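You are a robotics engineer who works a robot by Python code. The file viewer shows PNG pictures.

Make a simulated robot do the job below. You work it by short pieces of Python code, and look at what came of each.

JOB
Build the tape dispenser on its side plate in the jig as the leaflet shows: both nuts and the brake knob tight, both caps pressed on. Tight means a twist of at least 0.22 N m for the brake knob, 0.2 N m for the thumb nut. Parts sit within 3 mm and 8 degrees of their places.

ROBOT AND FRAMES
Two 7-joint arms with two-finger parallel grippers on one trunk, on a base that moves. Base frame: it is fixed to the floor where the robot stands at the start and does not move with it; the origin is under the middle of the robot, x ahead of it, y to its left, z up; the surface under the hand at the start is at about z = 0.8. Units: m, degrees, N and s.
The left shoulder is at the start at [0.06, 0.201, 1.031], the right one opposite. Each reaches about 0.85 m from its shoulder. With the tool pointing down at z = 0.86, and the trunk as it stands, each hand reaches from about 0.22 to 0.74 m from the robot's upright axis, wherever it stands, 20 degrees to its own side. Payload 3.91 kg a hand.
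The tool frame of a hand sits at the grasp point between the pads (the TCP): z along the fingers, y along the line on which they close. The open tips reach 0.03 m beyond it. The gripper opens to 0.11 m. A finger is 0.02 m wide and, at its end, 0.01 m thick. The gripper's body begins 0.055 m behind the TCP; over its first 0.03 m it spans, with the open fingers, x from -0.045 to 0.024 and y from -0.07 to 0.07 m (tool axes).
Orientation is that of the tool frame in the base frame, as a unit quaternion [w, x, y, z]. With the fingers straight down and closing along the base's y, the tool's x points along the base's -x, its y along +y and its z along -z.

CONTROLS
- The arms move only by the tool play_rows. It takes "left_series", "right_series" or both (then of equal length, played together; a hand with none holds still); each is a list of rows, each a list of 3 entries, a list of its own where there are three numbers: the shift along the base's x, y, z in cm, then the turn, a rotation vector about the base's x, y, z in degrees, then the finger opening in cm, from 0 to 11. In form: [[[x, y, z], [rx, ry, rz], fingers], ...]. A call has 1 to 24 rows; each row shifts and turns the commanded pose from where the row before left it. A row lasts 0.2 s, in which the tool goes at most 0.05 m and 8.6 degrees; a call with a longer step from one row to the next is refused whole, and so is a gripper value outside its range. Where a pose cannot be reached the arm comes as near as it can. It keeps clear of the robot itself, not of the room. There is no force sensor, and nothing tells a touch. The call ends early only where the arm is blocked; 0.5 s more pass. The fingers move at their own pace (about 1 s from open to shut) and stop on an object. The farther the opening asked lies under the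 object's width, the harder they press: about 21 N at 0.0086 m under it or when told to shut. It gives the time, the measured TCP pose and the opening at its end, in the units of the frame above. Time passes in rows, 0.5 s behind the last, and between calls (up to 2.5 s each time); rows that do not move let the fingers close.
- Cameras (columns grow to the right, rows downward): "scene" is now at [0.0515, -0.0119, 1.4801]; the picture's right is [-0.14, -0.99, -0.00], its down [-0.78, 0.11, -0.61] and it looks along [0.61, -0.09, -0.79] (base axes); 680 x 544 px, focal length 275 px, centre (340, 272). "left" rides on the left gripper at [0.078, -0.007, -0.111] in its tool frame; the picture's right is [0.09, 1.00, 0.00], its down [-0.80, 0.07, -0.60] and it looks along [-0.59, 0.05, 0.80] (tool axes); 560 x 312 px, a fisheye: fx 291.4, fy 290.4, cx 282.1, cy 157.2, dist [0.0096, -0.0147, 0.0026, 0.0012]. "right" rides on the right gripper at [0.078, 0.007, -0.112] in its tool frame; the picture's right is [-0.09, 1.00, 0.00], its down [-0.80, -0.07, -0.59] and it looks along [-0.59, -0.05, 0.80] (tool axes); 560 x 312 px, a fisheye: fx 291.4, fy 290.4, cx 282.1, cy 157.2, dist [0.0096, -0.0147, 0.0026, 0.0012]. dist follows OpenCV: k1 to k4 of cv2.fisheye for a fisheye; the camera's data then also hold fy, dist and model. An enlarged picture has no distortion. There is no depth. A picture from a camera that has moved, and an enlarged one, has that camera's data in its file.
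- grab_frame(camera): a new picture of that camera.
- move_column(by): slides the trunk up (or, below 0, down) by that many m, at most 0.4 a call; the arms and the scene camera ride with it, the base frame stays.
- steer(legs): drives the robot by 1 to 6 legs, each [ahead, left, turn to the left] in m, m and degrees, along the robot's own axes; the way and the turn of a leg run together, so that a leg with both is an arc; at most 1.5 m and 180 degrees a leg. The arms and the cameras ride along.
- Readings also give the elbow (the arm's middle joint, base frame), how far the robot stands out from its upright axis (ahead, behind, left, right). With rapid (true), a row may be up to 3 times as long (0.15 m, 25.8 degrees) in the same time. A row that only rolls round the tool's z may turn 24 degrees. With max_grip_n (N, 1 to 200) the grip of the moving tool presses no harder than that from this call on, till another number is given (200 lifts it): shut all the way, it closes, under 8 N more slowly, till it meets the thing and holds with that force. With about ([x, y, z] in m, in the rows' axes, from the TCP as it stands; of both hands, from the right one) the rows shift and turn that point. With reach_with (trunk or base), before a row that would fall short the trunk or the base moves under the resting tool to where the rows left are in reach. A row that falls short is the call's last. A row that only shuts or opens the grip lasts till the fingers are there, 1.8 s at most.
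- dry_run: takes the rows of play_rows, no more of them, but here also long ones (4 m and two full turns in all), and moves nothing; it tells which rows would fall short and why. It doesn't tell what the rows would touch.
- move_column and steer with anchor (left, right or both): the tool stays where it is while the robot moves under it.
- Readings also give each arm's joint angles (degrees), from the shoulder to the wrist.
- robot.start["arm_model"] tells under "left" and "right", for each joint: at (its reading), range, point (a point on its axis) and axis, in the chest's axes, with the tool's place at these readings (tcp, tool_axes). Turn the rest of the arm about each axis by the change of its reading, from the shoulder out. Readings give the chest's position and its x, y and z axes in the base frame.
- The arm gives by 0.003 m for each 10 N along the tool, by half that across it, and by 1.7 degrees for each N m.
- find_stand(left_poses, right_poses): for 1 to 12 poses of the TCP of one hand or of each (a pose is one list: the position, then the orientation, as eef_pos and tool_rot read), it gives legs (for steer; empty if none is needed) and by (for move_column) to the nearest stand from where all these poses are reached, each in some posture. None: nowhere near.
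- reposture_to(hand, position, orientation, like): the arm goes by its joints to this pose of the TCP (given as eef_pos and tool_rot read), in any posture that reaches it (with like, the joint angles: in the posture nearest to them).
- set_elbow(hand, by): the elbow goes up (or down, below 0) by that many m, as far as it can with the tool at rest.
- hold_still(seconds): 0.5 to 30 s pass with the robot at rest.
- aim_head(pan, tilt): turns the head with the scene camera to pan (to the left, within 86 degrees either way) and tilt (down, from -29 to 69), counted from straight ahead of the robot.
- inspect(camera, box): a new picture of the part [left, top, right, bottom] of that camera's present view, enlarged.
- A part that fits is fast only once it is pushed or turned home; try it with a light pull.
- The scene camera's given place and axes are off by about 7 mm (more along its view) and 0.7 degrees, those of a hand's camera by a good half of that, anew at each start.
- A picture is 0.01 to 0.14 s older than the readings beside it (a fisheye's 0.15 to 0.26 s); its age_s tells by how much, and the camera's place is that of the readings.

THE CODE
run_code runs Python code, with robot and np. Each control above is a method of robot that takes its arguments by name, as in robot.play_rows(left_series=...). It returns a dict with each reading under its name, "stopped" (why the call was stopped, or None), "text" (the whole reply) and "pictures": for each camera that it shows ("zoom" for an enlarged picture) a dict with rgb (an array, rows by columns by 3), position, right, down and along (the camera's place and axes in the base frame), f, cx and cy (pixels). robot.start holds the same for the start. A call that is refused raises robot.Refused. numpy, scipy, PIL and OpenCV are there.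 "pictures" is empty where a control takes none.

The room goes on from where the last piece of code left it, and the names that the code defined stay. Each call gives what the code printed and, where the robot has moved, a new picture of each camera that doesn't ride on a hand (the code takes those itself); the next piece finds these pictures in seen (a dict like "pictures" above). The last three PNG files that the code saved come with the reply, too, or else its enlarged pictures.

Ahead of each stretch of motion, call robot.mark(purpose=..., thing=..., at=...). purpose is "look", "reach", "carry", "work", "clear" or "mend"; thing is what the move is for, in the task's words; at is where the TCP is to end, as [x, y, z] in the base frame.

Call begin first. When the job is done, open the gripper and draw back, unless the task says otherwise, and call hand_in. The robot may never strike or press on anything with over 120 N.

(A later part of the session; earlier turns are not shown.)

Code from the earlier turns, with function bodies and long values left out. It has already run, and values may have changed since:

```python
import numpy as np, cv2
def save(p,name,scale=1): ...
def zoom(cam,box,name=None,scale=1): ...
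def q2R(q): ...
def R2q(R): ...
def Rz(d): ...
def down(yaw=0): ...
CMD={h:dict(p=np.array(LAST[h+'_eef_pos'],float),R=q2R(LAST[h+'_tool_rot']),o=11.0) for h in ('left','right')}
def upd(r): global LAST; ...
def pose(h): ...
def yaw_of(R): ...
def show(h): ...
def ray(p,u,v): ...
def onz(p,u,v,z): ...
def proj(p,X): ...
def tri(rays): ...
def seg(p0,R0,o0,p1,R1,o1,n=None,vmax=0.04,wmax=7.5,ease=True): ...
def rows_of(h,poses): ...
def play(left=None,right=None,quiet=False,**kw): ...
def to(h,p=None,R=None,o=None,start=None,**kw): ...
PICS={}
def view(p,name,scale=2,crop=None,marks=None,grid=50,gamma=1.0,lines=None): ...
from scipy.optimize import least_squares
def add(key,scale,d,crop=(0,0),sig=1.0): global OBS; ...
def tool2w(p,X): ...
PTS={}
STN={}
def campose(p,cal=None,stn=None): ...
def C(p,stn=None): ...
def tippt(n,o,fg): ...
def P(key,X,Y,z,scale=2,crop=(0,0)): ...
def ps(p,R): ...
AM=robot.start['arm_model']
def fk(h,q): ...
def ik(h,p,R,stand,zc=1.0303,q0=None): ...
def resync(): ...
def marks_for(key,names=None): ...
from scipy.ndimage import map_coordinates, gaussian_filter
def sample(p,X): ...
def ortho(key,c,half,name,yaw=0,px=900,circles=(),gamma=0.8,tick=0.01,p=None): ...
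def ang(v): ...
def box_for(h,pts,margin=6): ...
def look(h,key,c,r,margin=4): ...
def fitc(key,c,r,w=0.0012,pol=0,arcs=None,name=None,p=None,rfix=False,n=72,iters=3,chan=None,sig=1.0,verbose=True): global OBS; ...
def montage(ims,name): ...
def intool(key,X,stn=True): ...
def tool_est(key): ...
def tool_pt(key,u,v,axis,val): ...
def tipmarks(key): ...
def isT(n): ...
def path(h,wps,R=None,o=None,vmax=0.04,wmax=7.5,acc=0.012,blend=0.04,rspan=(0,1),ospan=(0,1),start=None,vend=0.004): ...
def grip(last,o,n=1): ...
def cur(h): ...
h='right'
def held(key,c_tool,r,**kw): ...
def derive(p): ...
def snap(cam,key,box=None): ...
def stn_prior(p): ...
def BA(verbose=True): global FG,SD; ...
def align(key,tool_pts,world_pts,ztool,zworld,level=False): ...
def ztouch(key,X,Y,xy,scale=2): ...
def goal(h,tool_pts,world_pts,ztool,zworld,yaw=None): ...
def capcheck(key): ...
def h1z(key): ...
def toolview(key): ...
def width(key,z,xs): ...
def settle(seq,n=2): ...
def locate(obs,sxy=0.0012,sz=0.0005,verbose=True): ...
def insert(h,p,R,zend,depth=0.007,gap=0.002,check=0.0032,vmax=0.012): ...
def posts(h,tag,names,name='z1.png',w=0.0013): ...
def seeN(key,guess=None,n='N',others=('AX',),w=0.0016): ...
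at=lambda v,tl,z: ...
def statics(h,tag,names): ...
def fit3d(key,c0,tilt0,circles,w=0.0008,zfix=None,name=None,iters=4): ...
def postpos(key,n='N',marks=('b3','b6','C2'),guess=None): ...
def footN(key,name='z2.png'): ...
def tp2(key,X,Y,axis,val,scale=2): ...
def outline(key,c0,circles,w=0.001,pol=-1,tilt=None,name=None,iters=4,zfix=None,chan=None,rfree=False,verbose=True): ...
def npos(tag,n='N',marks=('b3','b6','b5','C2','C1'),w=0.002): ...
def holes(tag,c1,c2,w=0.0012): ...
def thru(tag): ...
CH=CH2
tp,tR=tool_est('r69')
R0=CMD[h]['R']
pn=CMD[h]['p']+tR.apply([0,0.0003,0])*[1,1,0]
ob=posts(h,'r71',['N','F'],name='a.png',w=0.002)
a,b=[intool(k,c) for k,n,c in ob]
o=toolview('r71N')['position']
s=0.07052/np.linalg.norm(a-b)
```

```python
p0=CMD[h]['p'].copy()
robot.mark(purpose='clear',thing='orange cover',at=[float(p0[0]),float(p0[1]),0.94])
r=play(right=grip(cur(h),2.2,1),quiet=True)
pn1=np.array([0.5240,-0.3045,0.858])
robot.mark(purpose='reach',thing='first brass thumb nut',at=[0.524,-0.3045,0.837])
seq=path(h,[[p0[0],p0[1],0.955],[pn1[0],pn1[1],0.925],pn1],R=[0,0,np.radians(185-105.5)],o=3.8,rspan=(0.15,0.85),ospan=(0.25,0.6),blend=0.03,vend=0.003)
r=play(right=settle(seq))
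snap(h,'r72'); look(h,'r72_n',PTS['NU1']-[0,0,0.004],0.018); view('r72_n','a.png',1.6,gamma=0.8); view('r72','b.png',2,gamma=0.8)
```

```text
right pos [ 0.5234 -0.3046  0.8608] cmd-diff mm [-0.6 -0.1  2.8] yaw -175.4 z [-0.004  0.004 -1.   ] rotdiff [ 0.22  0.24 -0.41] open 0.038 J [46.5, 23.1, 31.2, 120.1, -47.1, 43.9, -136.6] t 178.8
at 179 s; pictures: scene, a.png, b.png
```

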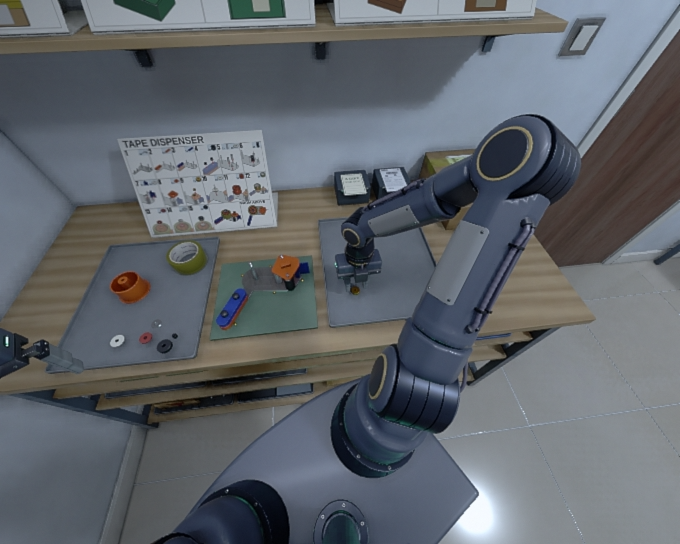

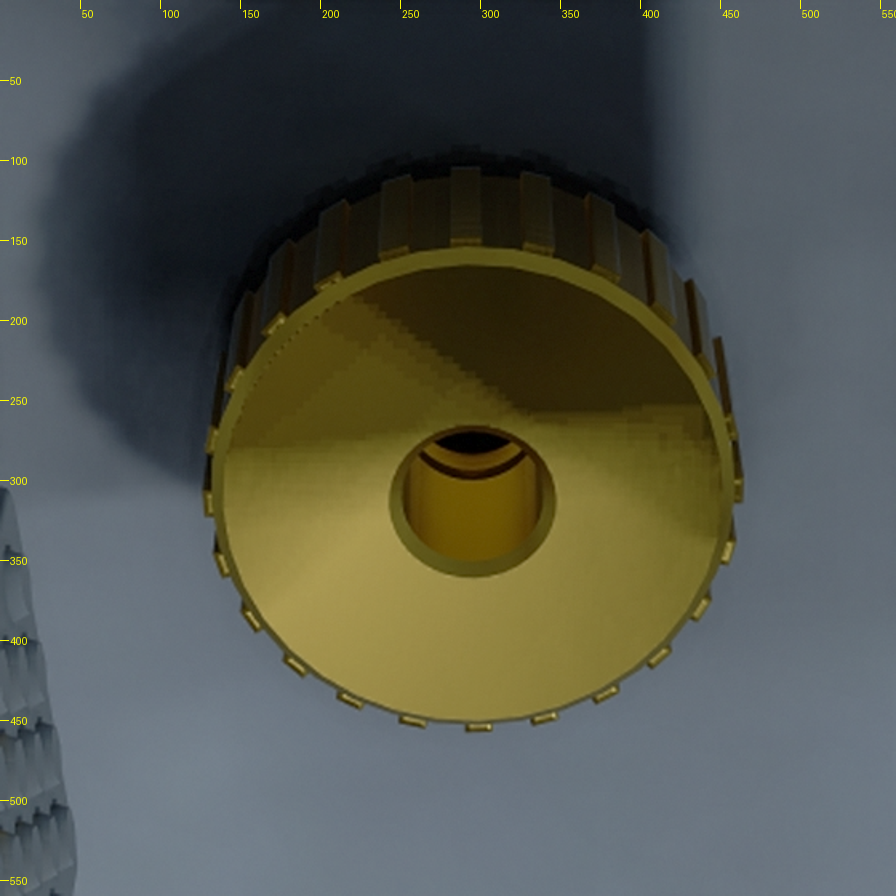

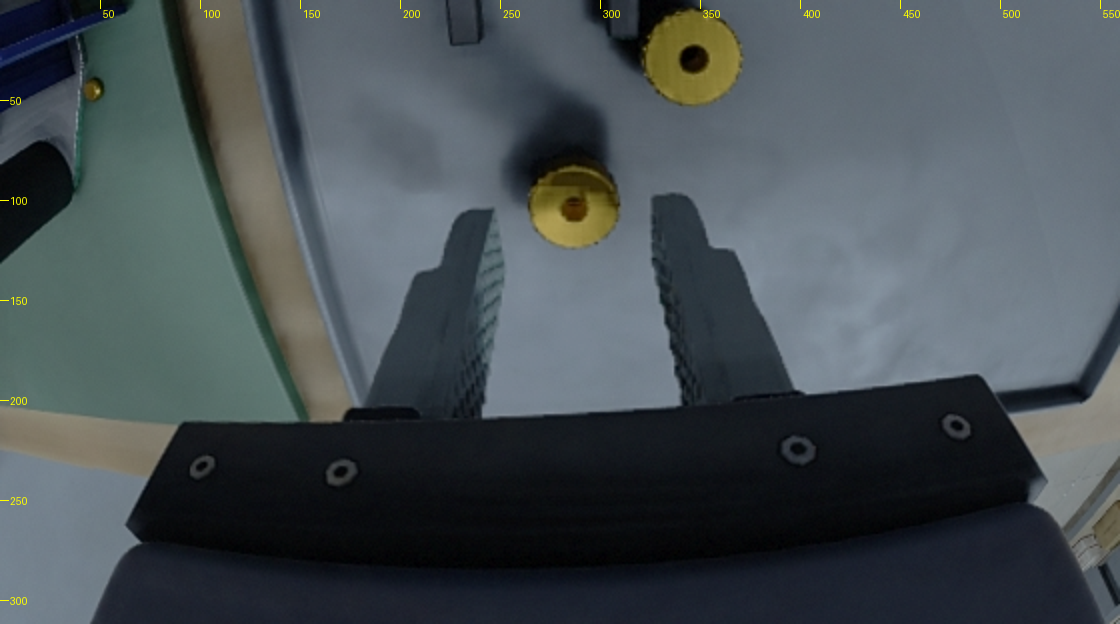

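```python
zt=0.0418
c0=tp2('r72_n',473,500,2,zt,scale=1.6); print(c0, tp2('r72_n',390,502,2,zt,scale=1.6)-c0, tp2('r72_n',224,495,2,zt,scale=1.6)-c0, tp2('r72_n',204,500,2,zt,scale=1.6)-c0,tp2('r72_n',404,502,2,zt,scale=1.6)-c0)
ch,rh=held('r72_n',c0,0.0041,w=0.0003); i1=held.im
co,ro=held('r72_n',ch,0.01235,w=0.0003); i2=held.im
montage([i1,i2],'a.png')
for nm,(X,Y),x in (('knurl bottom',(466,167),co[0]+0.0133),('knurl top',(466,242),co[0]+0.0133),('body bottom',(500,171),co[0]+0.013),('bore step',(474,478),ch[0]-0.0034),('bore groove',(474,468),ch[0]-0.0034),('bore end',(474,453),ch[0]-0.0034)):
    print(nm,(tp2('r72_n',X,Y,0,x,scale=1.6)*1000).round(2))
look(h,'r72_n2',PTS['NU2'],0.03); ortho('r72_n2',np.r_[PTS['NU2'][:2],0.8115],0.035,'b.png',px=700)
```

```text
[ 0.0016667  -0.00032223  0.0418    ] [ 0.00024192 -0.00394062  0.        ] [ 0.00129592 -0.01176561  0.        ] [ 0.00112092 -0.01274705  0.        ] [ 0.00018359 -0.00327722  0.        ]
held [ 1.51 -0.34 41.8 ] d 7.92
held [ 1.83 -0.3  41.8 ] d 24.80
knurl bottom [15.13  0.49 49.23]
knurl top [15.13  0.47 40.09]
body bottom [14.83  2.06 49.14]
bore step [-1.89 -0.53 51.56]
bore groove [-1.89 -0.52 52.71]
bore end [-1.89 -0.52 54.46]
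at 179 s; pictures: a.png, b.png
```

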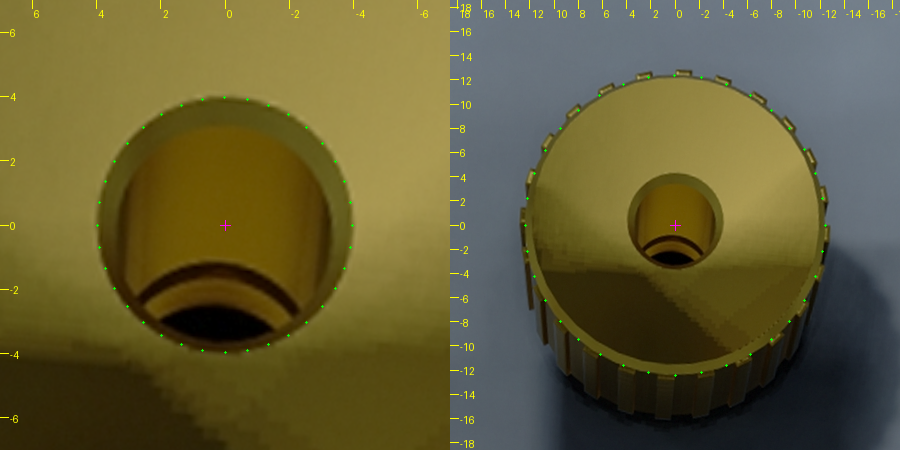

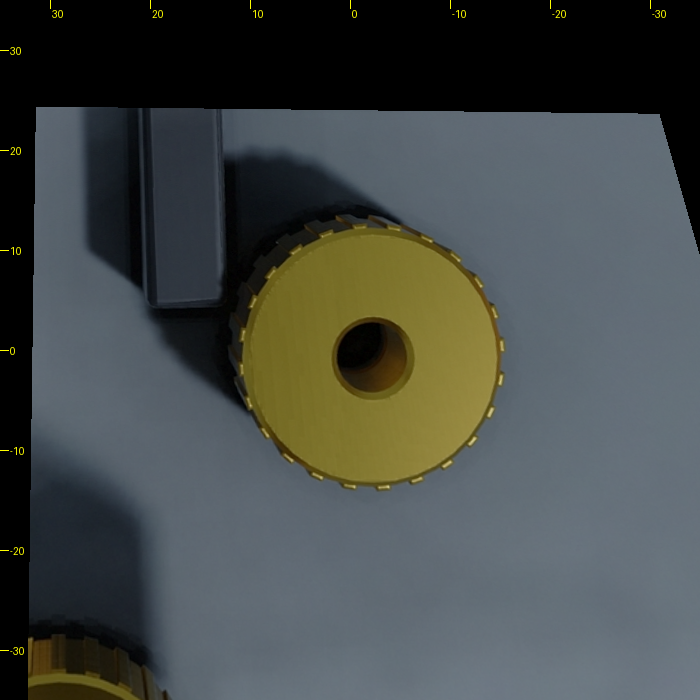

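```python
tp,tR=tool_est('r72_n'); pg=CMD[h]['p']+tR.apply([0.0012,-0.0004,0.0222]); print(pg)
seq=path(h,[pg],vmax=0.01,acc=0.004,vend=0.002)
r=play(right=seq+grip(seq[-1],0,2))
look(h,'r73_n',PTS['NU1']-[0,0,0.004],0.018)
def nutfit(key,c0,name='a.png',w=0.0012):
    ch,rh=held(key,np.array(c0,float),0.004,w=w); ch,rh=held(key,ch,0.004,w=0.0003); i1=held.im
    x=outline(key,ch+[0,0,0.0006],[(0.0125,0,[(-60,60)],-1)],w=0.0003,zfix=ch[2]+0.0006,rfree=True,name=name)
    o=toolview(key)['position']; print('by bore',((o+(ch-o)*0.004/rh)*1000).round(2))
    return ch,rh
ch,rh=nutfit('r73_n',[0,0,0.0205])
```

```text
[ 0.5250508  -0.30397038  0.83579515]
right pos [ 0.5254 -0.3027  0.8373] cmd-diff mm [0.3 1.3 1.5] yaw -174.8 z [-0.006  0.002 -1.   ] rotdiff [0.1  0.35 0.16] open 0.0239 J [45.4, 26.6, 28.7, 120.2, -51.3, 41.3, -133.9] t 181.4
held [-9.00e-02  2.00e-02  2.05e+01] d 7.67
held [-0.09  0.   20.5 ] d 7.69
r73_n centre [-0.23 -0.13 21.1 ] dr 0.41 mad mm 0.021
by bore [-3.01 -0.2  25.48]
at 181 s; pictures: scene, a.png
```

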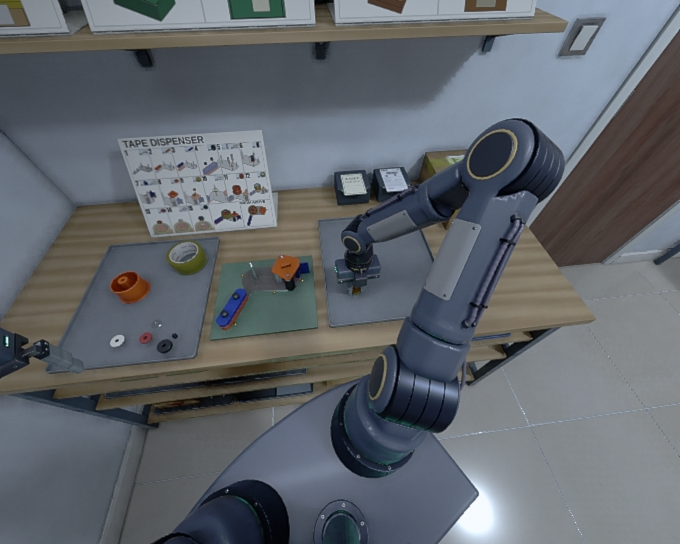

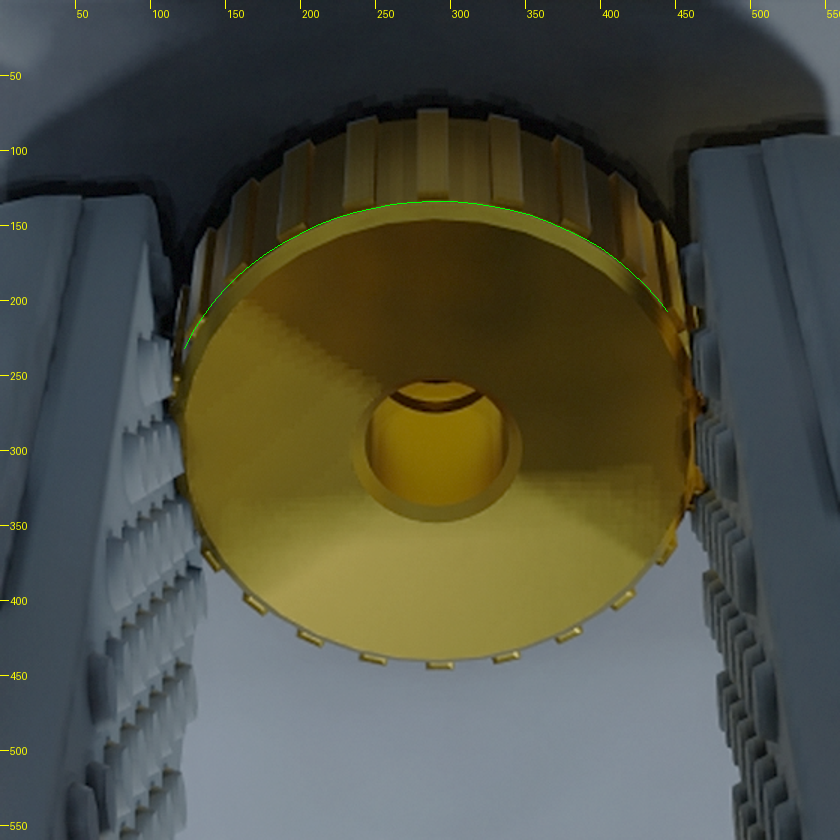

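```python
for k,c0 in (('r72_n',[0.0015,-0.0003,0.0418]),('r73_n',[-0.0001,0,0.0205])):
    x=outline(k,c0,[(0.01185,0,[(-60,60)],1),(0.01185,0,[(120,240)],-1)],w=0.0003,zfix=c0[2],rfree=True,name='a.png' if k=='r72_n' else 'b.png',iters=3)
    y=outline(k,c0,[(0.0039,0,[(80,280)],1)],w=0.00025,zfix=c0[2],rfree=True,iters=2)
    print((tp2(k,*((475,247) if k=='r72_n' else (436,201)),2,c0[2]+0.0006,scale=1.6 if k=='r72_n' else 1.5)-x[:3])*1000)
```

```text
r72_n centre [ 1.47 -0.34 41.8 ] dr 0.03 mad mm 0.012
r72_n centre [ 1.51 -0.34 41.8 ] dr 0.06 mad mm 0.011
[12.45567386  1.12646555  0.6000005 ]
r73_n centre [ 0.07 -0.08 20.5 ] dr 0.12 mad mm 0.017
r73_n centre [ 0.2  -0.06 20.5 ] dr 0.19 mad mm 0.017
[12.55133091  0.99323027  0.6000017 ]
at 181 s; pictures: a.png, b.png
```

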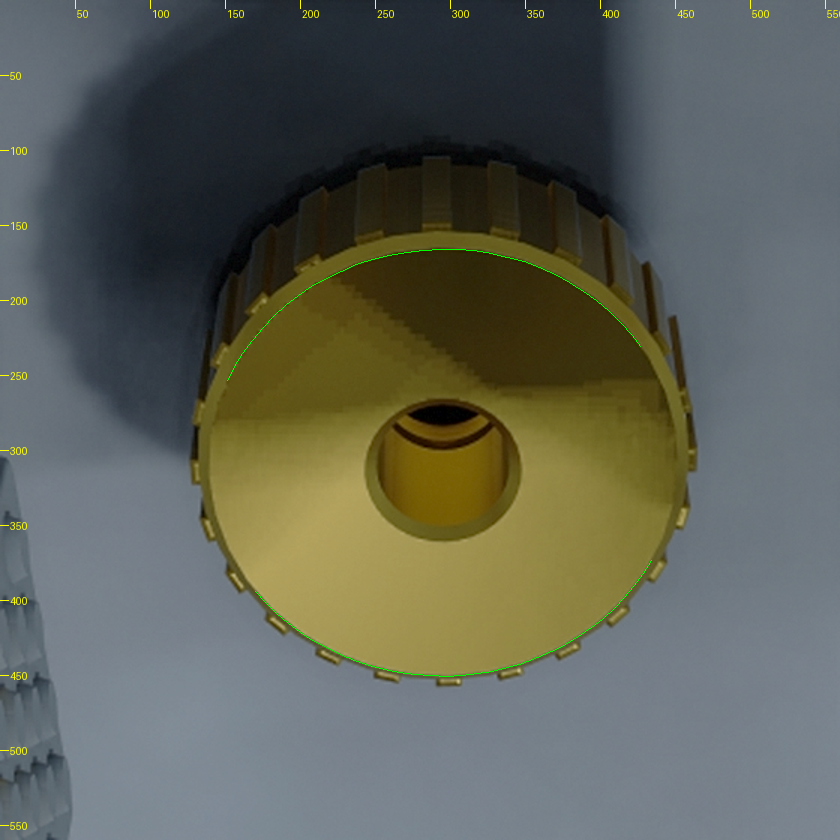

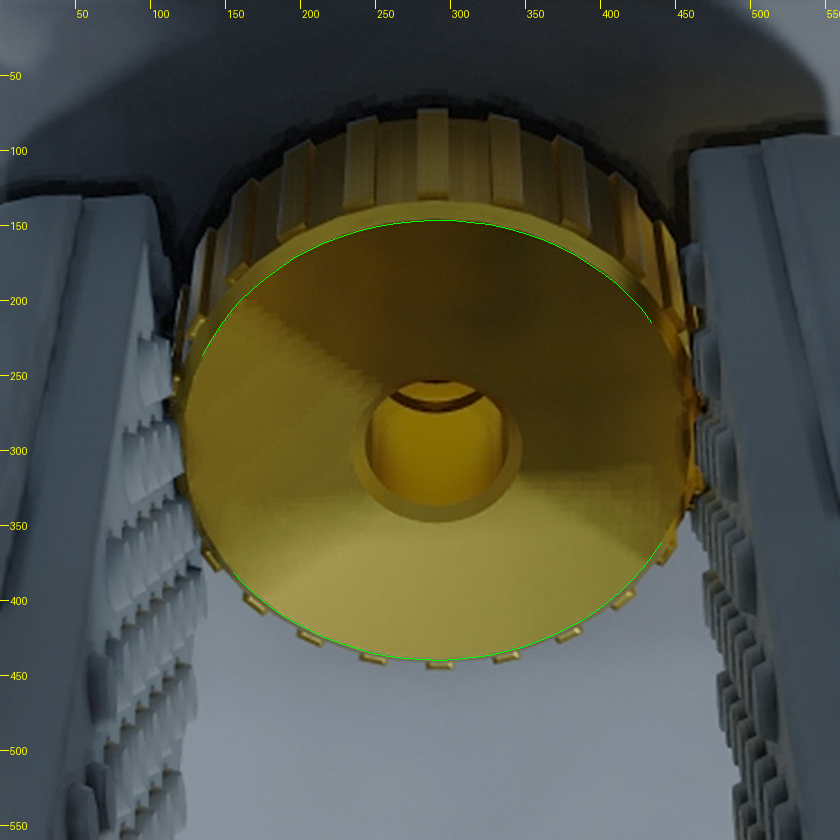

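```python
NZ=np.array([0.0005,0.0,0.0197]); NH=0.0122
ph,Rh=goal(h,NZ,PTS['N'],NZ[2]+NH,PTS['N'][2]+0.036,yaw=200); print(ph)
robot.mark(purpose='carry',thing='first brass thumb nut',at=[float(ph[0]),float(ph[1]),0.908])
p0=CMD[h]['p'].copy()
seq=path(h,[[p0[0],p0[1],0.93],[ph[0],ph[1]-0.025,0.972],[ph[0],ph[1],0.968],ph],R=Rh,rspan=(0.1,0.8),blend=0.03,vend=0.002,acc=0.009)
r=play(right=settle(seq))
snap(h,'r74'); view('r74','b.png',2,gamma=0.7,marks=marks_for('r74',['N','b4','F','b3','b5','AX','b6','b1','b2']))
look(h,'r74_c',PTS['N']-[0,0,0.006],0.04); view('r74_c','a.png',1.8,gamma=0.7,marks=marks_for('r74_c',['N']))
```

```text
[ 0.55033015 -0.11957101  0.9504    ]
right pos [ 0.5492 -0.1183  0.951 ] cmd-diff mm [-1.1  1.3  0.6] yaw -160.0 z [ 0.    -0.002 -1.   ] rotdiff [-0.11 -0.02  0.04] open 0.0239 J [19.7, 34.2, 39.4, 97.3, -44.0, 68.6, -132.7] t 184.2
at 184 s; pictures: scene, b.png, a.png
```

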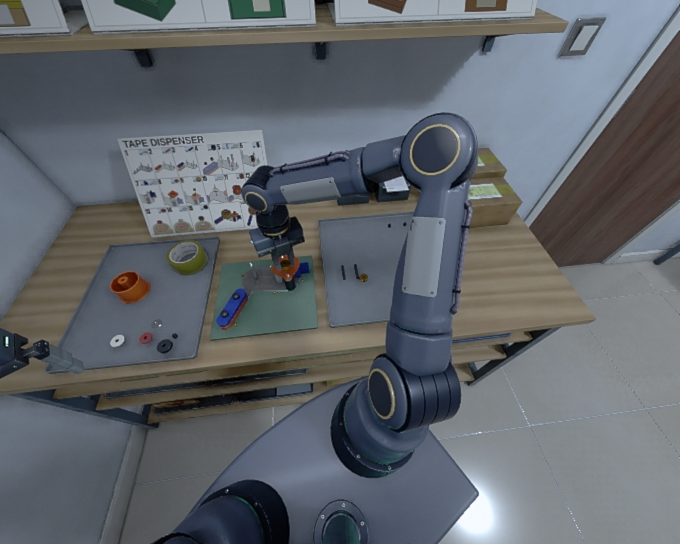

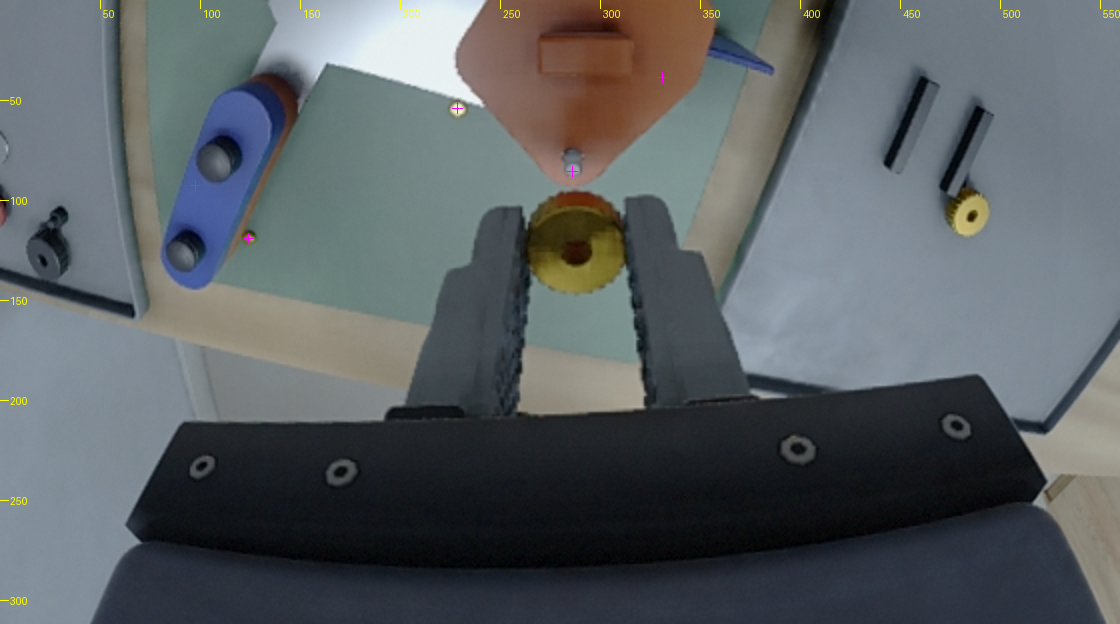

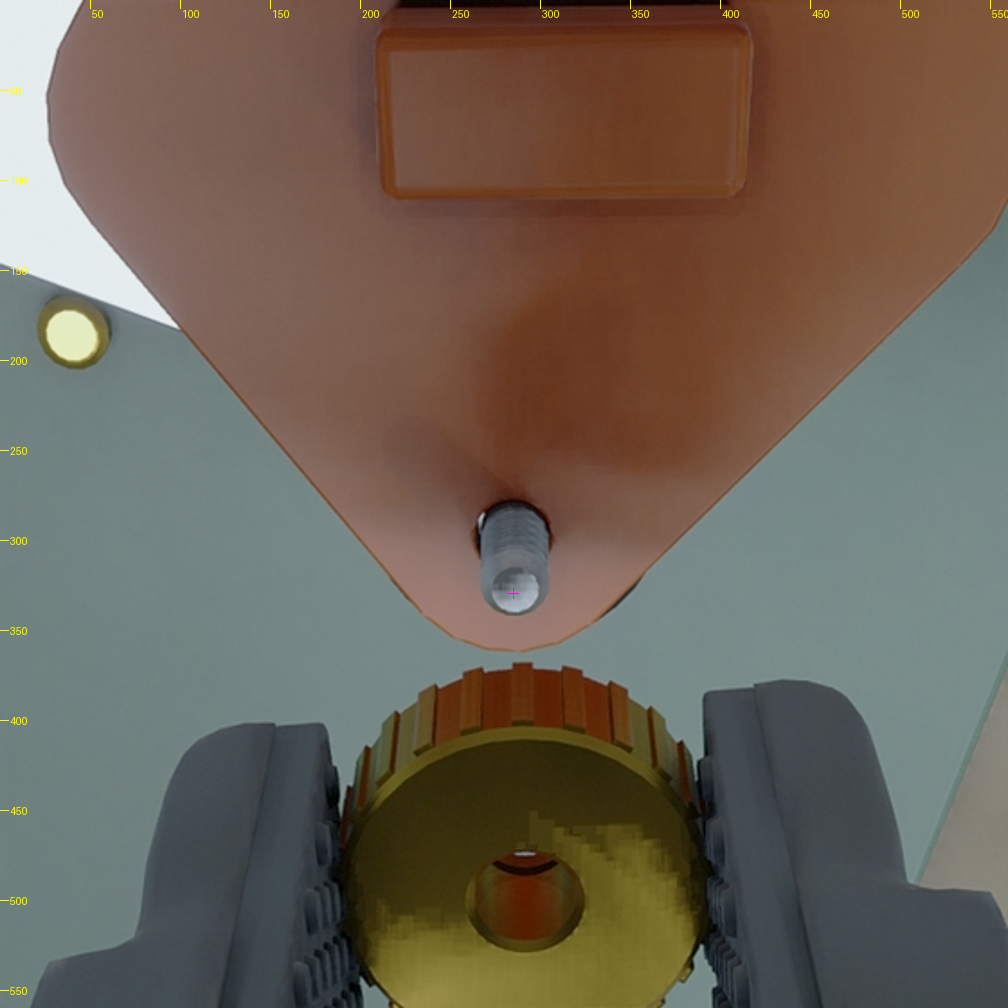

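```python
ob=statics(h,'r74',('b3','b2')); locate(ob,sz=0.0004)
o=posts(h,'r74',['N'],name='a.png',w=0.002)[0]; cN=o[2].copy(); print(((cN-PTS['N'])*1000).round(2),(intool('r74N',cN)*1000).round(2))
pa,Ra=align('r74N',NZ,cN,NZ[2]+NH,PTS['N'][2]+0.002)
r=play(right=settle(path(h,[pa+[0,0,0.02],pa],vmax=0.012,acc=0.003,blend=0.004,vend=0.002)))
snap(h,'r75'); ob=statics(h,'r75',('b2',)); look(h,'r75_c',PTS['N']-[0,0,0.006],0.04)
montage([ortho(k,np.r_[cN[:2]+[0.018,0.005],0.8712],0.035,None,px=600,circles=[(np.r_[cN[:2],0.8712],0.003)],yaw=15) for k in ('r74_c','r75_c')],'a.png')
```

```text
fit r74b3 [ 0.53991 -0.07154  0.81479] d 5.51 mad 0.016 n 72
fit r74b2 [0.45052 0.029   0.81489] d 5.63 mad 0.054 n 72
located; residual mm [-0.13  0.05  0.13 -0.08] off [-1.3 -0.   0.7] tilt [ 0.0009 -0.0045]
fit r74N [ 0.55154 -0.11854  0.8835 ] d 3.97 mad 0.008 n 67
[0.74 0.46 0.  ] [ 2.8  -0.42 67.64]
shift mm [  2.05   1.03 -33.75] turn 0.00
right pos [ 0.5519 -0.1179  0.9187] cmd-diff mm [-0.5  0.6  2. ] yaw -160.0 z [-0.002 -0.002 -1.   ] rotdiff [-0.13  0.09  0.04] open 0.0239 J [20.7, 38.0, 38.5, 98.7, -47.9, 65.0, -130.6] t 186.0
fit r75b2 [0.45128 0.02933 0.81489] d 5.63 mad 0.038 n 71
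at 186 s; pictures: scene, t.png, z1.png, a.png
```

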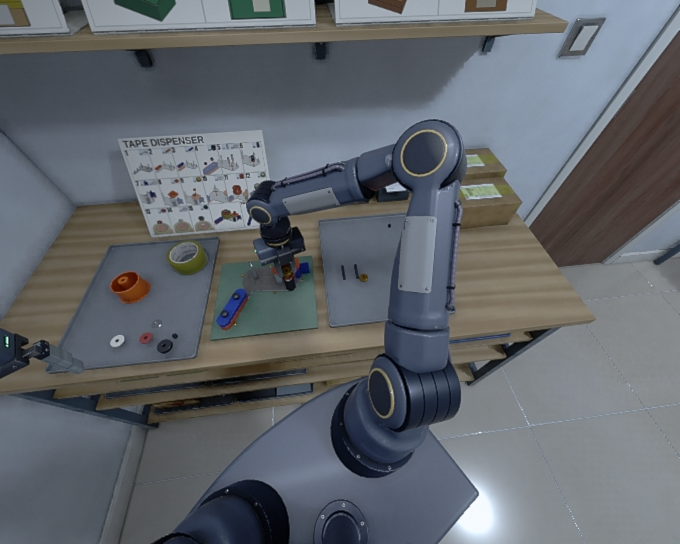

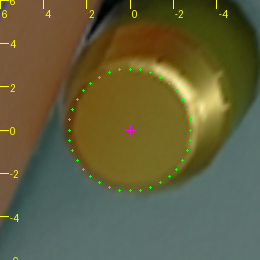

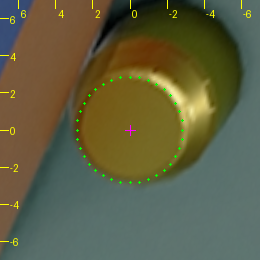

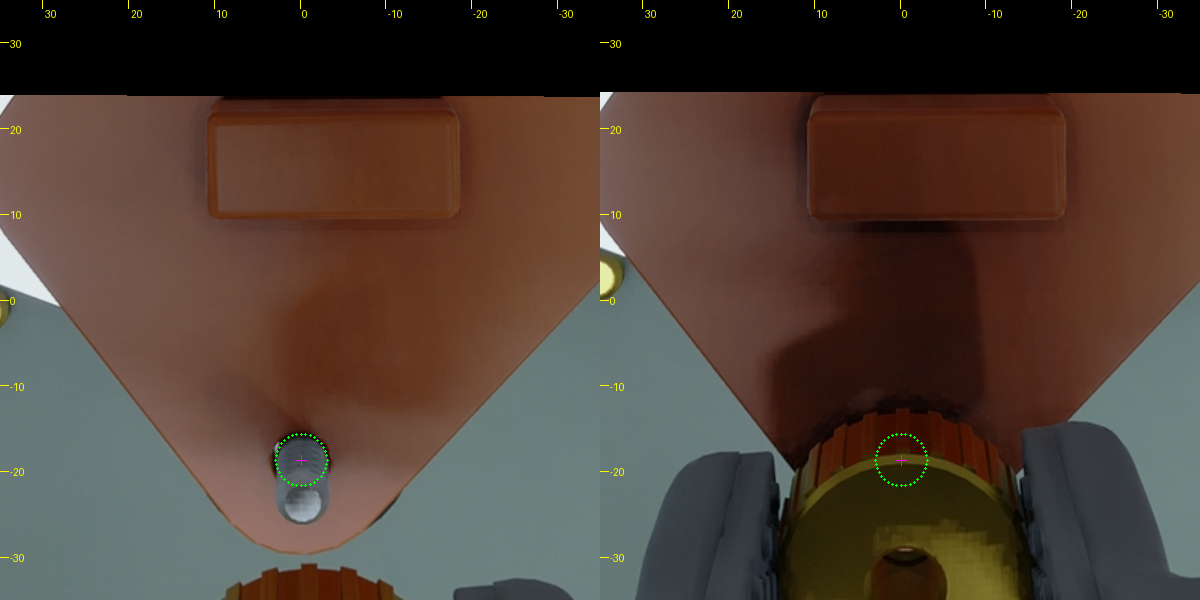

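```python
def edgeoff(p,A,B,w=0.0012,n=15):
    A,B=np.array(A),np.array(B); t=(B-A)/np.linalg.norm(B-A); nn=np.array([-t[1],t[0],0]); s=np.linspace(-w,w,121); X=A+np.linspace(0,1,n)[:,None]*(B-A)
    I=np.log(sample(p,X[:,None,:]+s[None,:,None]*nn)+12); rb=I[...,0]-I[...,1:].mean(-1)
    g=np.abs(np.gradient(gaussian_filter(rb,(0.5,5),mode='nearest'),axis=1)); j=g[:,3:-3].argmax(1)+3
    return X+s[j][:,None]*nn,nn
def register(k0,k1,segs,sz=0.001,w=0.0015):
    p1=PICS[k1]; st=(p1['cam'],p1['t']); mu,_=stn_prior(p1); base=STN.get(st,mu).copy(); data=[]
    for A,B in segs:
        E0,nn=edgeoff(C(k0),A,B,w); c=E0.mean(0); t=np.linalg.svd(E0-c)[2][0]; nn=np.array([-t[1],t[0],0])
        E1,_=edgeoff(C(k1),A,B,w); data.append((c,nn,proj(C(k1),E1)))
    def f(x):
        s=base.copy(); s[3:]+=x[:3]; s[2]+=x[3]; q=C(k1,stn=s); out=[]
        for c,nn,uv in data:
            D=((uv[:,:1]-q['cx'])/q['f'])*q['right']+((uv[:,1:]-q['cy'])/q['f'])*q['down']+q['along']; X=q['position']+D*((c[2]-q['position'][2])/D[:,2])[:,None]; out.append((X-c)@nn/0.0002)
        return np.concatenate(out+[x/np.array([.003,.003,sz,.004])])
    so=least_squares(f,np.zeros(4),x_scale=1e-3,loss='soft_l1'); s=base.copy(); s[3:]+=so.x[:3]; s[2]+=so.x[3]; STN[st]=s
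    print('registered',(so.x*1000).round(2),'mad mm',(np.median(np.abs(so.fun[:-4]))*0.2).round(3),'off',((tool_est(k1)[0]-p1['cp'])*1000).round(1))
def oxy(c,yaw,up,left): return np.array(c)+Rz(yaw).apply([up/1000,left/1000,0])
c_=np.r_[cN[:2]+[0.018,0.005],0.8712]
segs=[(oxy(c_,15,6,33),oxy(c_,15,-17,14.8)),(oxy(c_,15,-12,-21.7),oxy(c_,15,1,-34))]
register('r74_c','r75_c',segs,sz=0.0004)
print((intool('r75_c',cN)*1000).round(2))
```

```text
registered [-0.11 -0.07  0.   -1.1 ] mad mm 0.018 off [-0.5  0.2  1.7]
[-3.300e-01  3.000e-02  3.489e+01]
at 186 s; pictures: none, as the robot has not moved
```

```python
tp,tR=tool_est('r75_c'); pn=CMD[h]['p']+tR.apply([-0.0005,0,0])*[1,1,0]; R0=CMD[h]['R']
r=play(right=settle([(pn-[0,0,d],R0,0) for d in (0.0005,0.002,0.004,0.006)],1))
snap(h,'r76'); look(h,'r76_c',PTS['N']-[0,0,0.006],0.04); look(h,'r76_n',PTS['N']+[0,0,0.003],0.018)
register('r74_c','r76_c',segs,sz=0.003); print((intool('r76_c',cN)*1000).round(2))
x=outline('r76_n',NZ,[(0.0119,0,[(-60,60)],0),(0.0119,0,[(120,240)],0)],w=0.0003,zfix=NZ[2],rfree=True,name='a.png',iters=2)
```

```text
right pos [ 0.5516 -0.119   0.9129] cmd-diff mm [-0.3 -0.3  2.2] yaw -160.0 z [ 0.001 -0.004 -1.   ] rotdiff [-0.23 -0.04  0.04] open 0.0239 J [20.7, 38.4, 38.2, 99.1, -48.4, 64.2, -130.2] t 187.1
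registered [-0.66  0.64 -0.13 -0.96] mad mm 0.029 off [-0.4  0.   2.4]
[ 0.1  -0.28 29.51]
r76_n centre [ 0.47  0.04 19.7 ] dr 0.07 mad mm 0.062
at 187 s; pictures: scene, a.png
```

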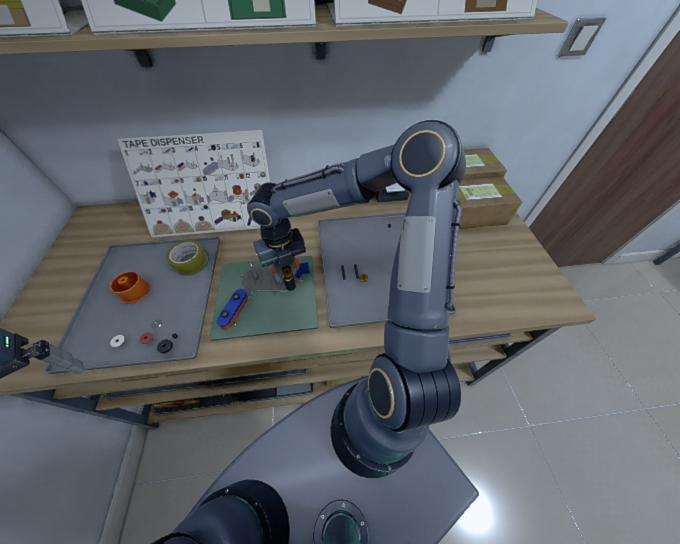

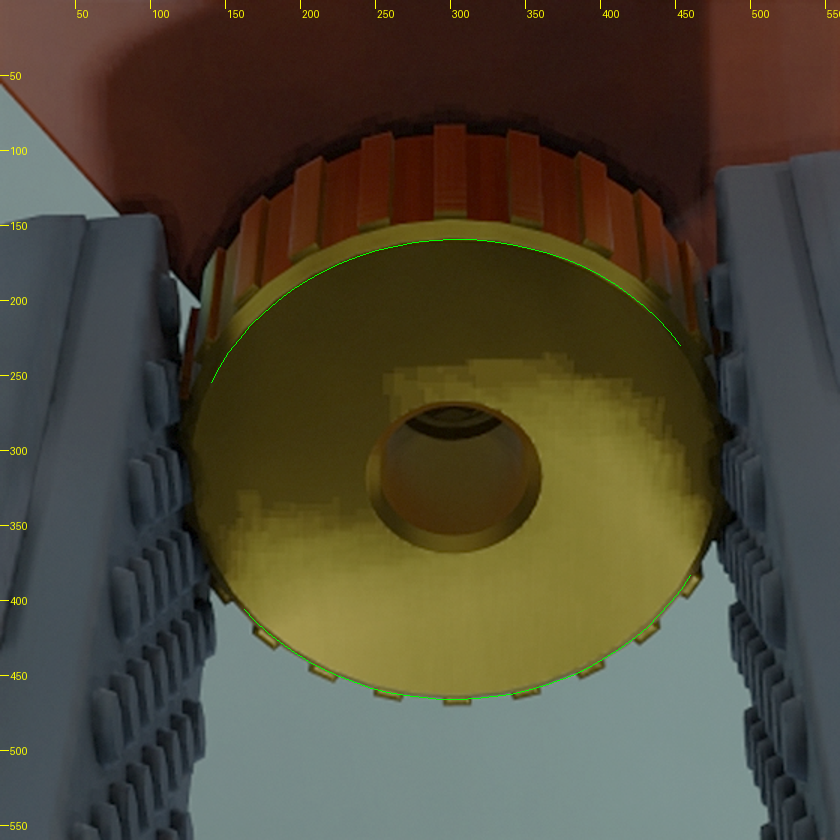

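```python
pn=CMD[h]['p'].copy()
r=play(right=settle([(pn-[0,0,d],R0,0) for d in (0.0015,0.003)],1))
snap(h,'r77'); look(h,'r77_c',PTS['N']-[0,0,0.006],0.04); look(h,'r77_n',PTS['N']+[0,0,0.003],0.018)
register('r74_c','r77_c',segs,sz=0.003); print((intool('r77_c',cN)*1000).round(2))
x=outline('r77_n',NZ,[(0.0119,0,[(-60,60)],0),(0.0119,0,[(120,240)],0)],w=0.0003,zfix=NZ[2],rfree=True,name='a.png',iters=2)
```

```text
right pos [ 0.5505 -0.1198  0.9091] cmd-diff mm [-1.4 -1.1  1.4] yaw -160.0 z [-0.002 -0.    -1.   ] rotdiff [-0.02  0.11  0.04] open 0.0239 J [20.8, 38.8, 38.0, 99.3, -48.7, 63.7, -130.0] t 187.9
registered [-0.42  0.06 -1.15 -2.78] mad mm 0.045 off [-1.7 -0.4  0.4]
[ 1.48 -0.11 24.52]
r77_n centre [ 5.10e-01 -1.00e-02  1.97e+01] dr 0.04 mad mm 0.047
at 188 s; pictures: scene, a.png
```

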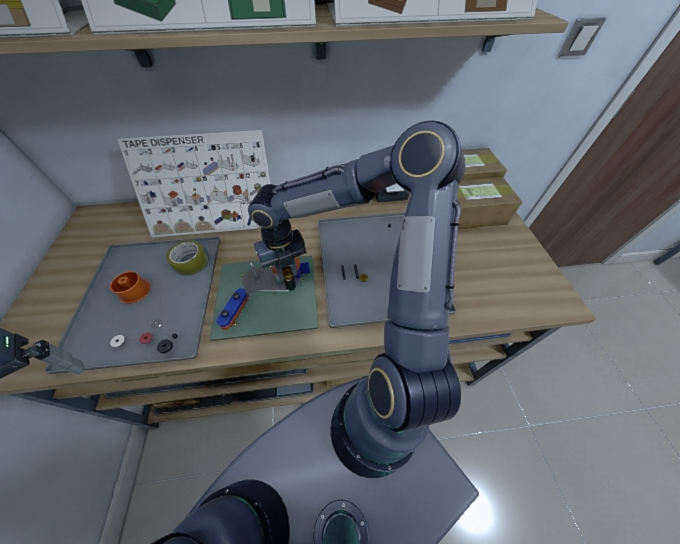

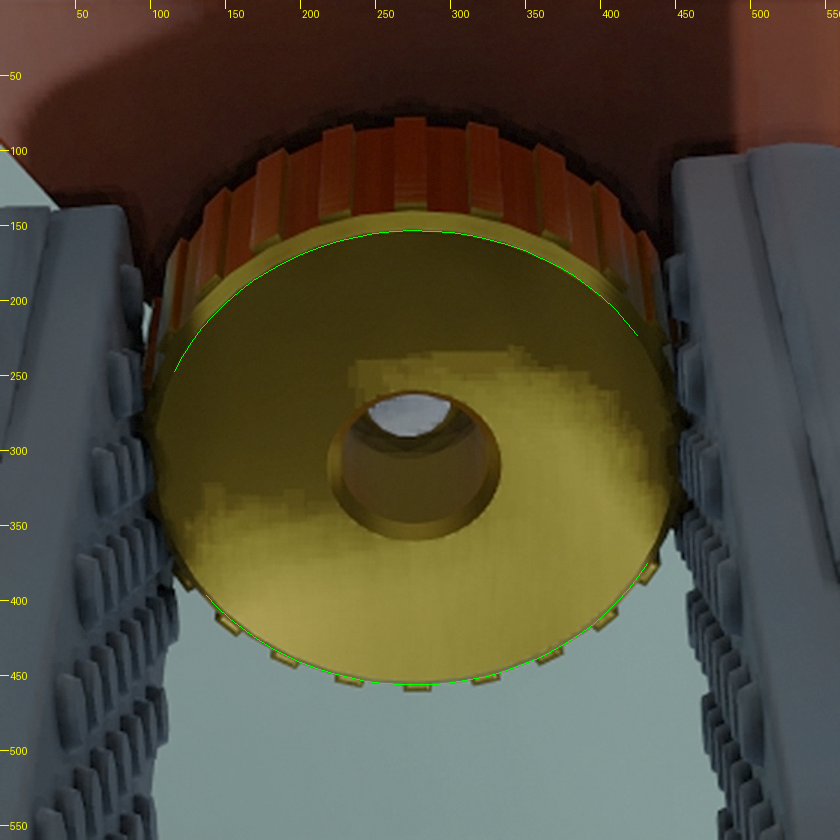

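```python
def tipdepth(key,zg,nz,r=0.002,name='b.png'):
    """height of the post's flat top in the tool frame, taking it as coaxial with the held nut"""
    best=None; q=toolview(key); an=np.radians(np.arange(110,251,5)); D=np.stack([np.cos(an),np.sin(an),0*an],1)
    for z in np.arange(zg-0.004,zg+0.004,0.0001):
        for y in np.arange(-0.0005,0.00051,0.0001):
            c=np.array([nz[0],nz[1]+y,z]); a=np.log(sample(q,c+(r-0.00015)*D)+12); b=np.log(sample(q,c+(r+0.00015)*D)+12); sc=np.sqrt(np.linalg.norm(a-b,axis=1)).mean()
            if best is None or sc>best[0]: best=(sc,c)
    c=best[1]; an=np.radians(np.arange(0,361,10)); view(key,name,1.4,gamma=0.7,lines=[proj(q,c+r*np.stack([np.cos(an),np.sin(an),0*an],1))]); print(key,'post top',(c*1000).round(2),'below nut top by %.1f mm'%((c[2]-nz[2])*1000)); return c
c=tipdepth('r77_n',0.026,NZ,name='b.png')
pn=CMD[h]['p'].copy()
r=play(right=settle([(pn-[0,0,d],R0,0) for d in (0.002,0.004,0.005)],1))
snap(h,'r78'); look(h,'r78_n',PTS['N']+[0,0,0.001],0.018)
x=outline('r78_n',NZ,[(0.0119,0,[(-60,60)],0),(0.0119,0,[(120,240)],0)],w=0.0003,zfix=NZ[2],rfree=True,iters=2)
c=tipdepth('r78_n',0.023,NZ,name='a.png')
```

```text
r77_n post top [ 0.5 -0.3 26.2] below nut top by 6.5 mm
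right pos [ 0.5508 -0.1196  0.909 ] cmd-diff mm [-1.1 -0.9  6.3] yaw -159.9 z [ 0.    -0.002 -1.   ] rotdiff [-0.11 -0.02  0.15] open 0.0239 J [20.7, 39.0, 37.9, 99.1, -48.8, 63.7, -130.1] t 188.7
r78_n centre [ 0.52  0.04 19.7 ] dr 0.07 mad mm 0.045
r78_n post top [ 0.5  0.  24.8] below nut top by 5.1 mm
at 189 s; pictures: scene, b.png, a.png
```

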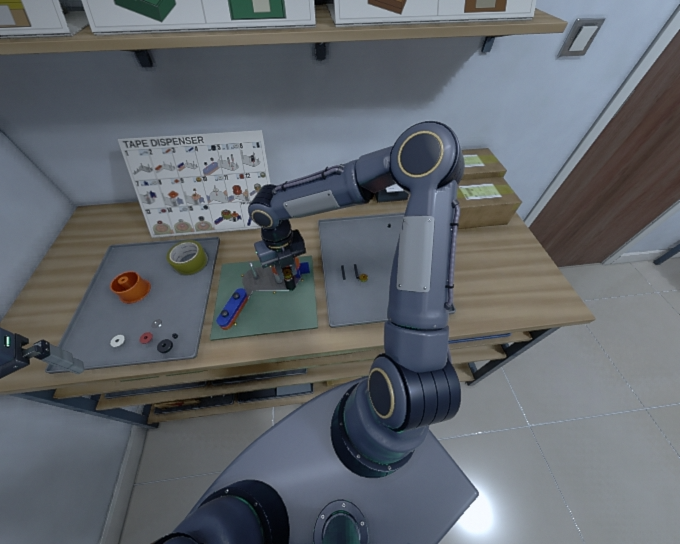

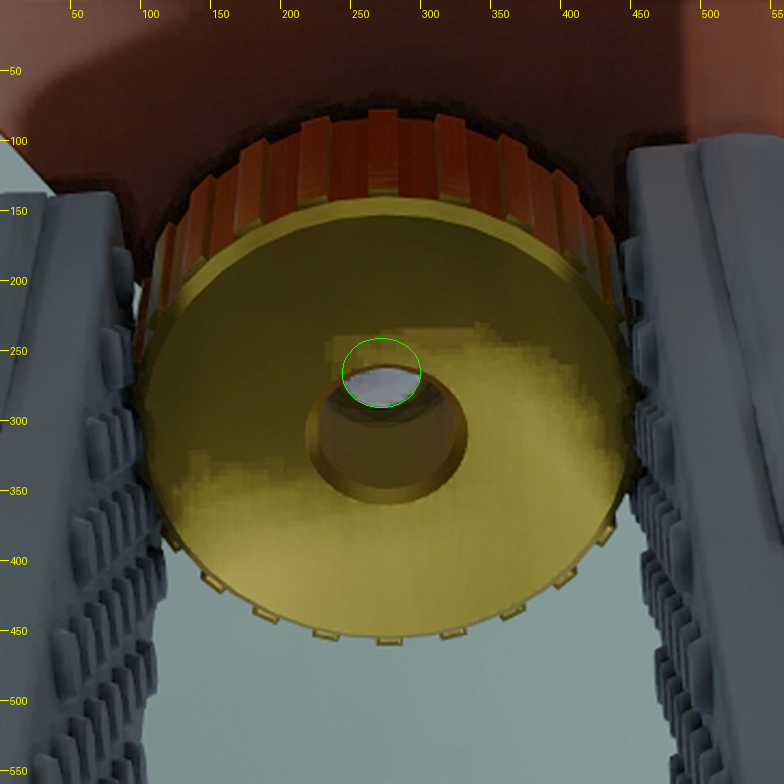

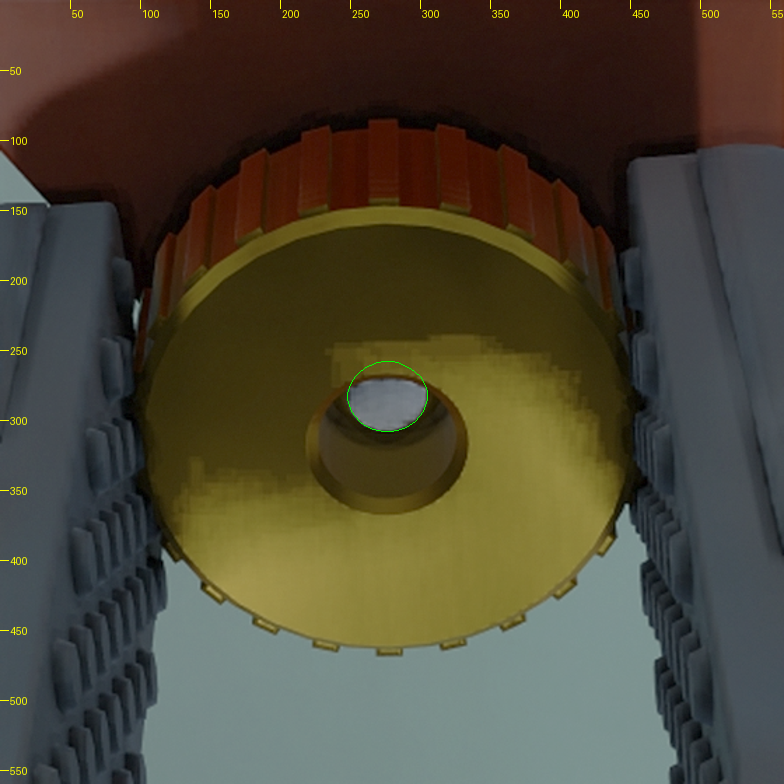

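```python
def twist(h,deg,p1=None,step=20.0,o=0):
    """pure rolls about the tool axis (negative = clockwise from above), eased in and out; a small shift goes into the first slow rows"""
    p0,R0,_=cur(h); p1=p0 if p1 is None else np.array(p1); s=np.sign(deg); A=abs(deg)
    head=[4,8]; tail=[12,6] ; n=int(np.ceil((A-30)/step)); a=np.cumsum(head+[(A-30)/n]*n+tail)
    return [(p0+(p1-p0)*min(1,(i+1)/2),Rz(s*x)*R0,o) for i,x in enumerate(a)]
ax=np.array([0.5512,-0.1191,CMD[h]['p'][2]+0.001])
seq=twist(h,-300,ax)
d=robot.dry_run(right_series=rows_of(h,seq)); print(d['text'][:600])
```

```text
every row is in reach
at 189 s; pictures: scene
```

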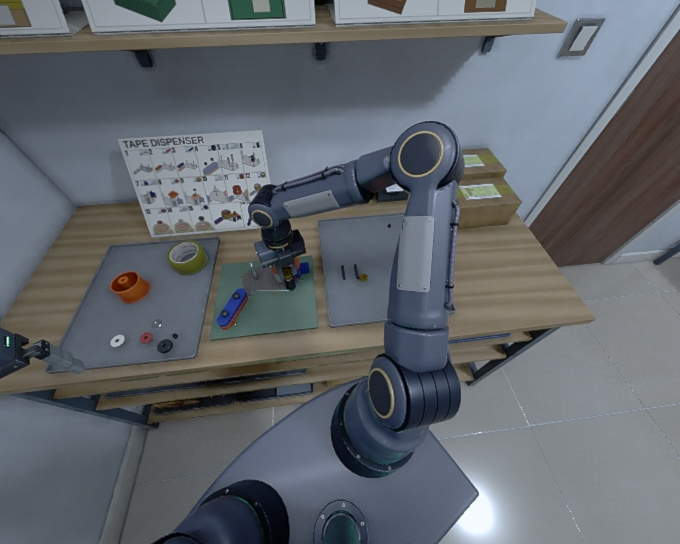

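```python
robot.mark(purpose='work',thing='first brass thumb nut',at=[0.5512,-0.1191,0.904])
r=play(right=settle(seq,1))
def nutlook(tag,zg,nz,n='N'):
    snap(h,tag); tp,tR=tool_est(tag); look(h,tag+'_n',tp+tR.apply(nz+[0,0,0.004]),0.018)
    x=outline(tag+'_n',nz,[(0.0119,0,[(-60,60)],0),(0.0119,0,[(120,240)],0)],w=0.0006,zfix=nz[2],rfree=True,iters=3)
    c=tipdepth(tag+'_n',zg,x[:3],name='a.png'); return x
def knurl(key,c,r=0.0127,dz=0.001,N=24):
    q=toolview(key); an=np.radians(np.arange(135,225,0.25)); I=np.log(sample(q,np.array(c[:3])+np.stack([r*np.cos(an),r*np.sin(an),dz+0*an],1))+12); I=I-I.mean(0)
    f=(I[:,0]-I[:,2]); z=(f*np.exp(-1j*N*an)).sum(); return -np.degrees(np.angle(z))/N
x=nutlook('r79',0.022,NZ); print([round(knurl(k,c_,0.0128,0.001),2) for k,c_ in (('r73_n',NZ),('r78_n',NZ),('r79_n',x))])
view('r79','b.png',2,gamma=0.7)
```

```text
right pos [ 0.5518 -0.1189  0.908 ] cmd-diff mm [0.6 0.2 4.3] yaw -100.1 z [ 0.  0. -1.] rotdiff [ 0.    0.   -0.14] open 0.0239 J [-26.3, 36.2, -27.6, 99.2, -5.4, 49.1, 136.9] t 192.7
r79_n centre [ 0.63 -0.04 19.7 ] dr -0.01 mad mm 0.013
r79_n post top [ 0.63 -0.04 23.8 ] below nut top by 4.1 mm
[np.float64(4.09), np.float64(4.21), np.float64(3.9)]
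at 193 s; pictures: scene, a.png, b.png
```

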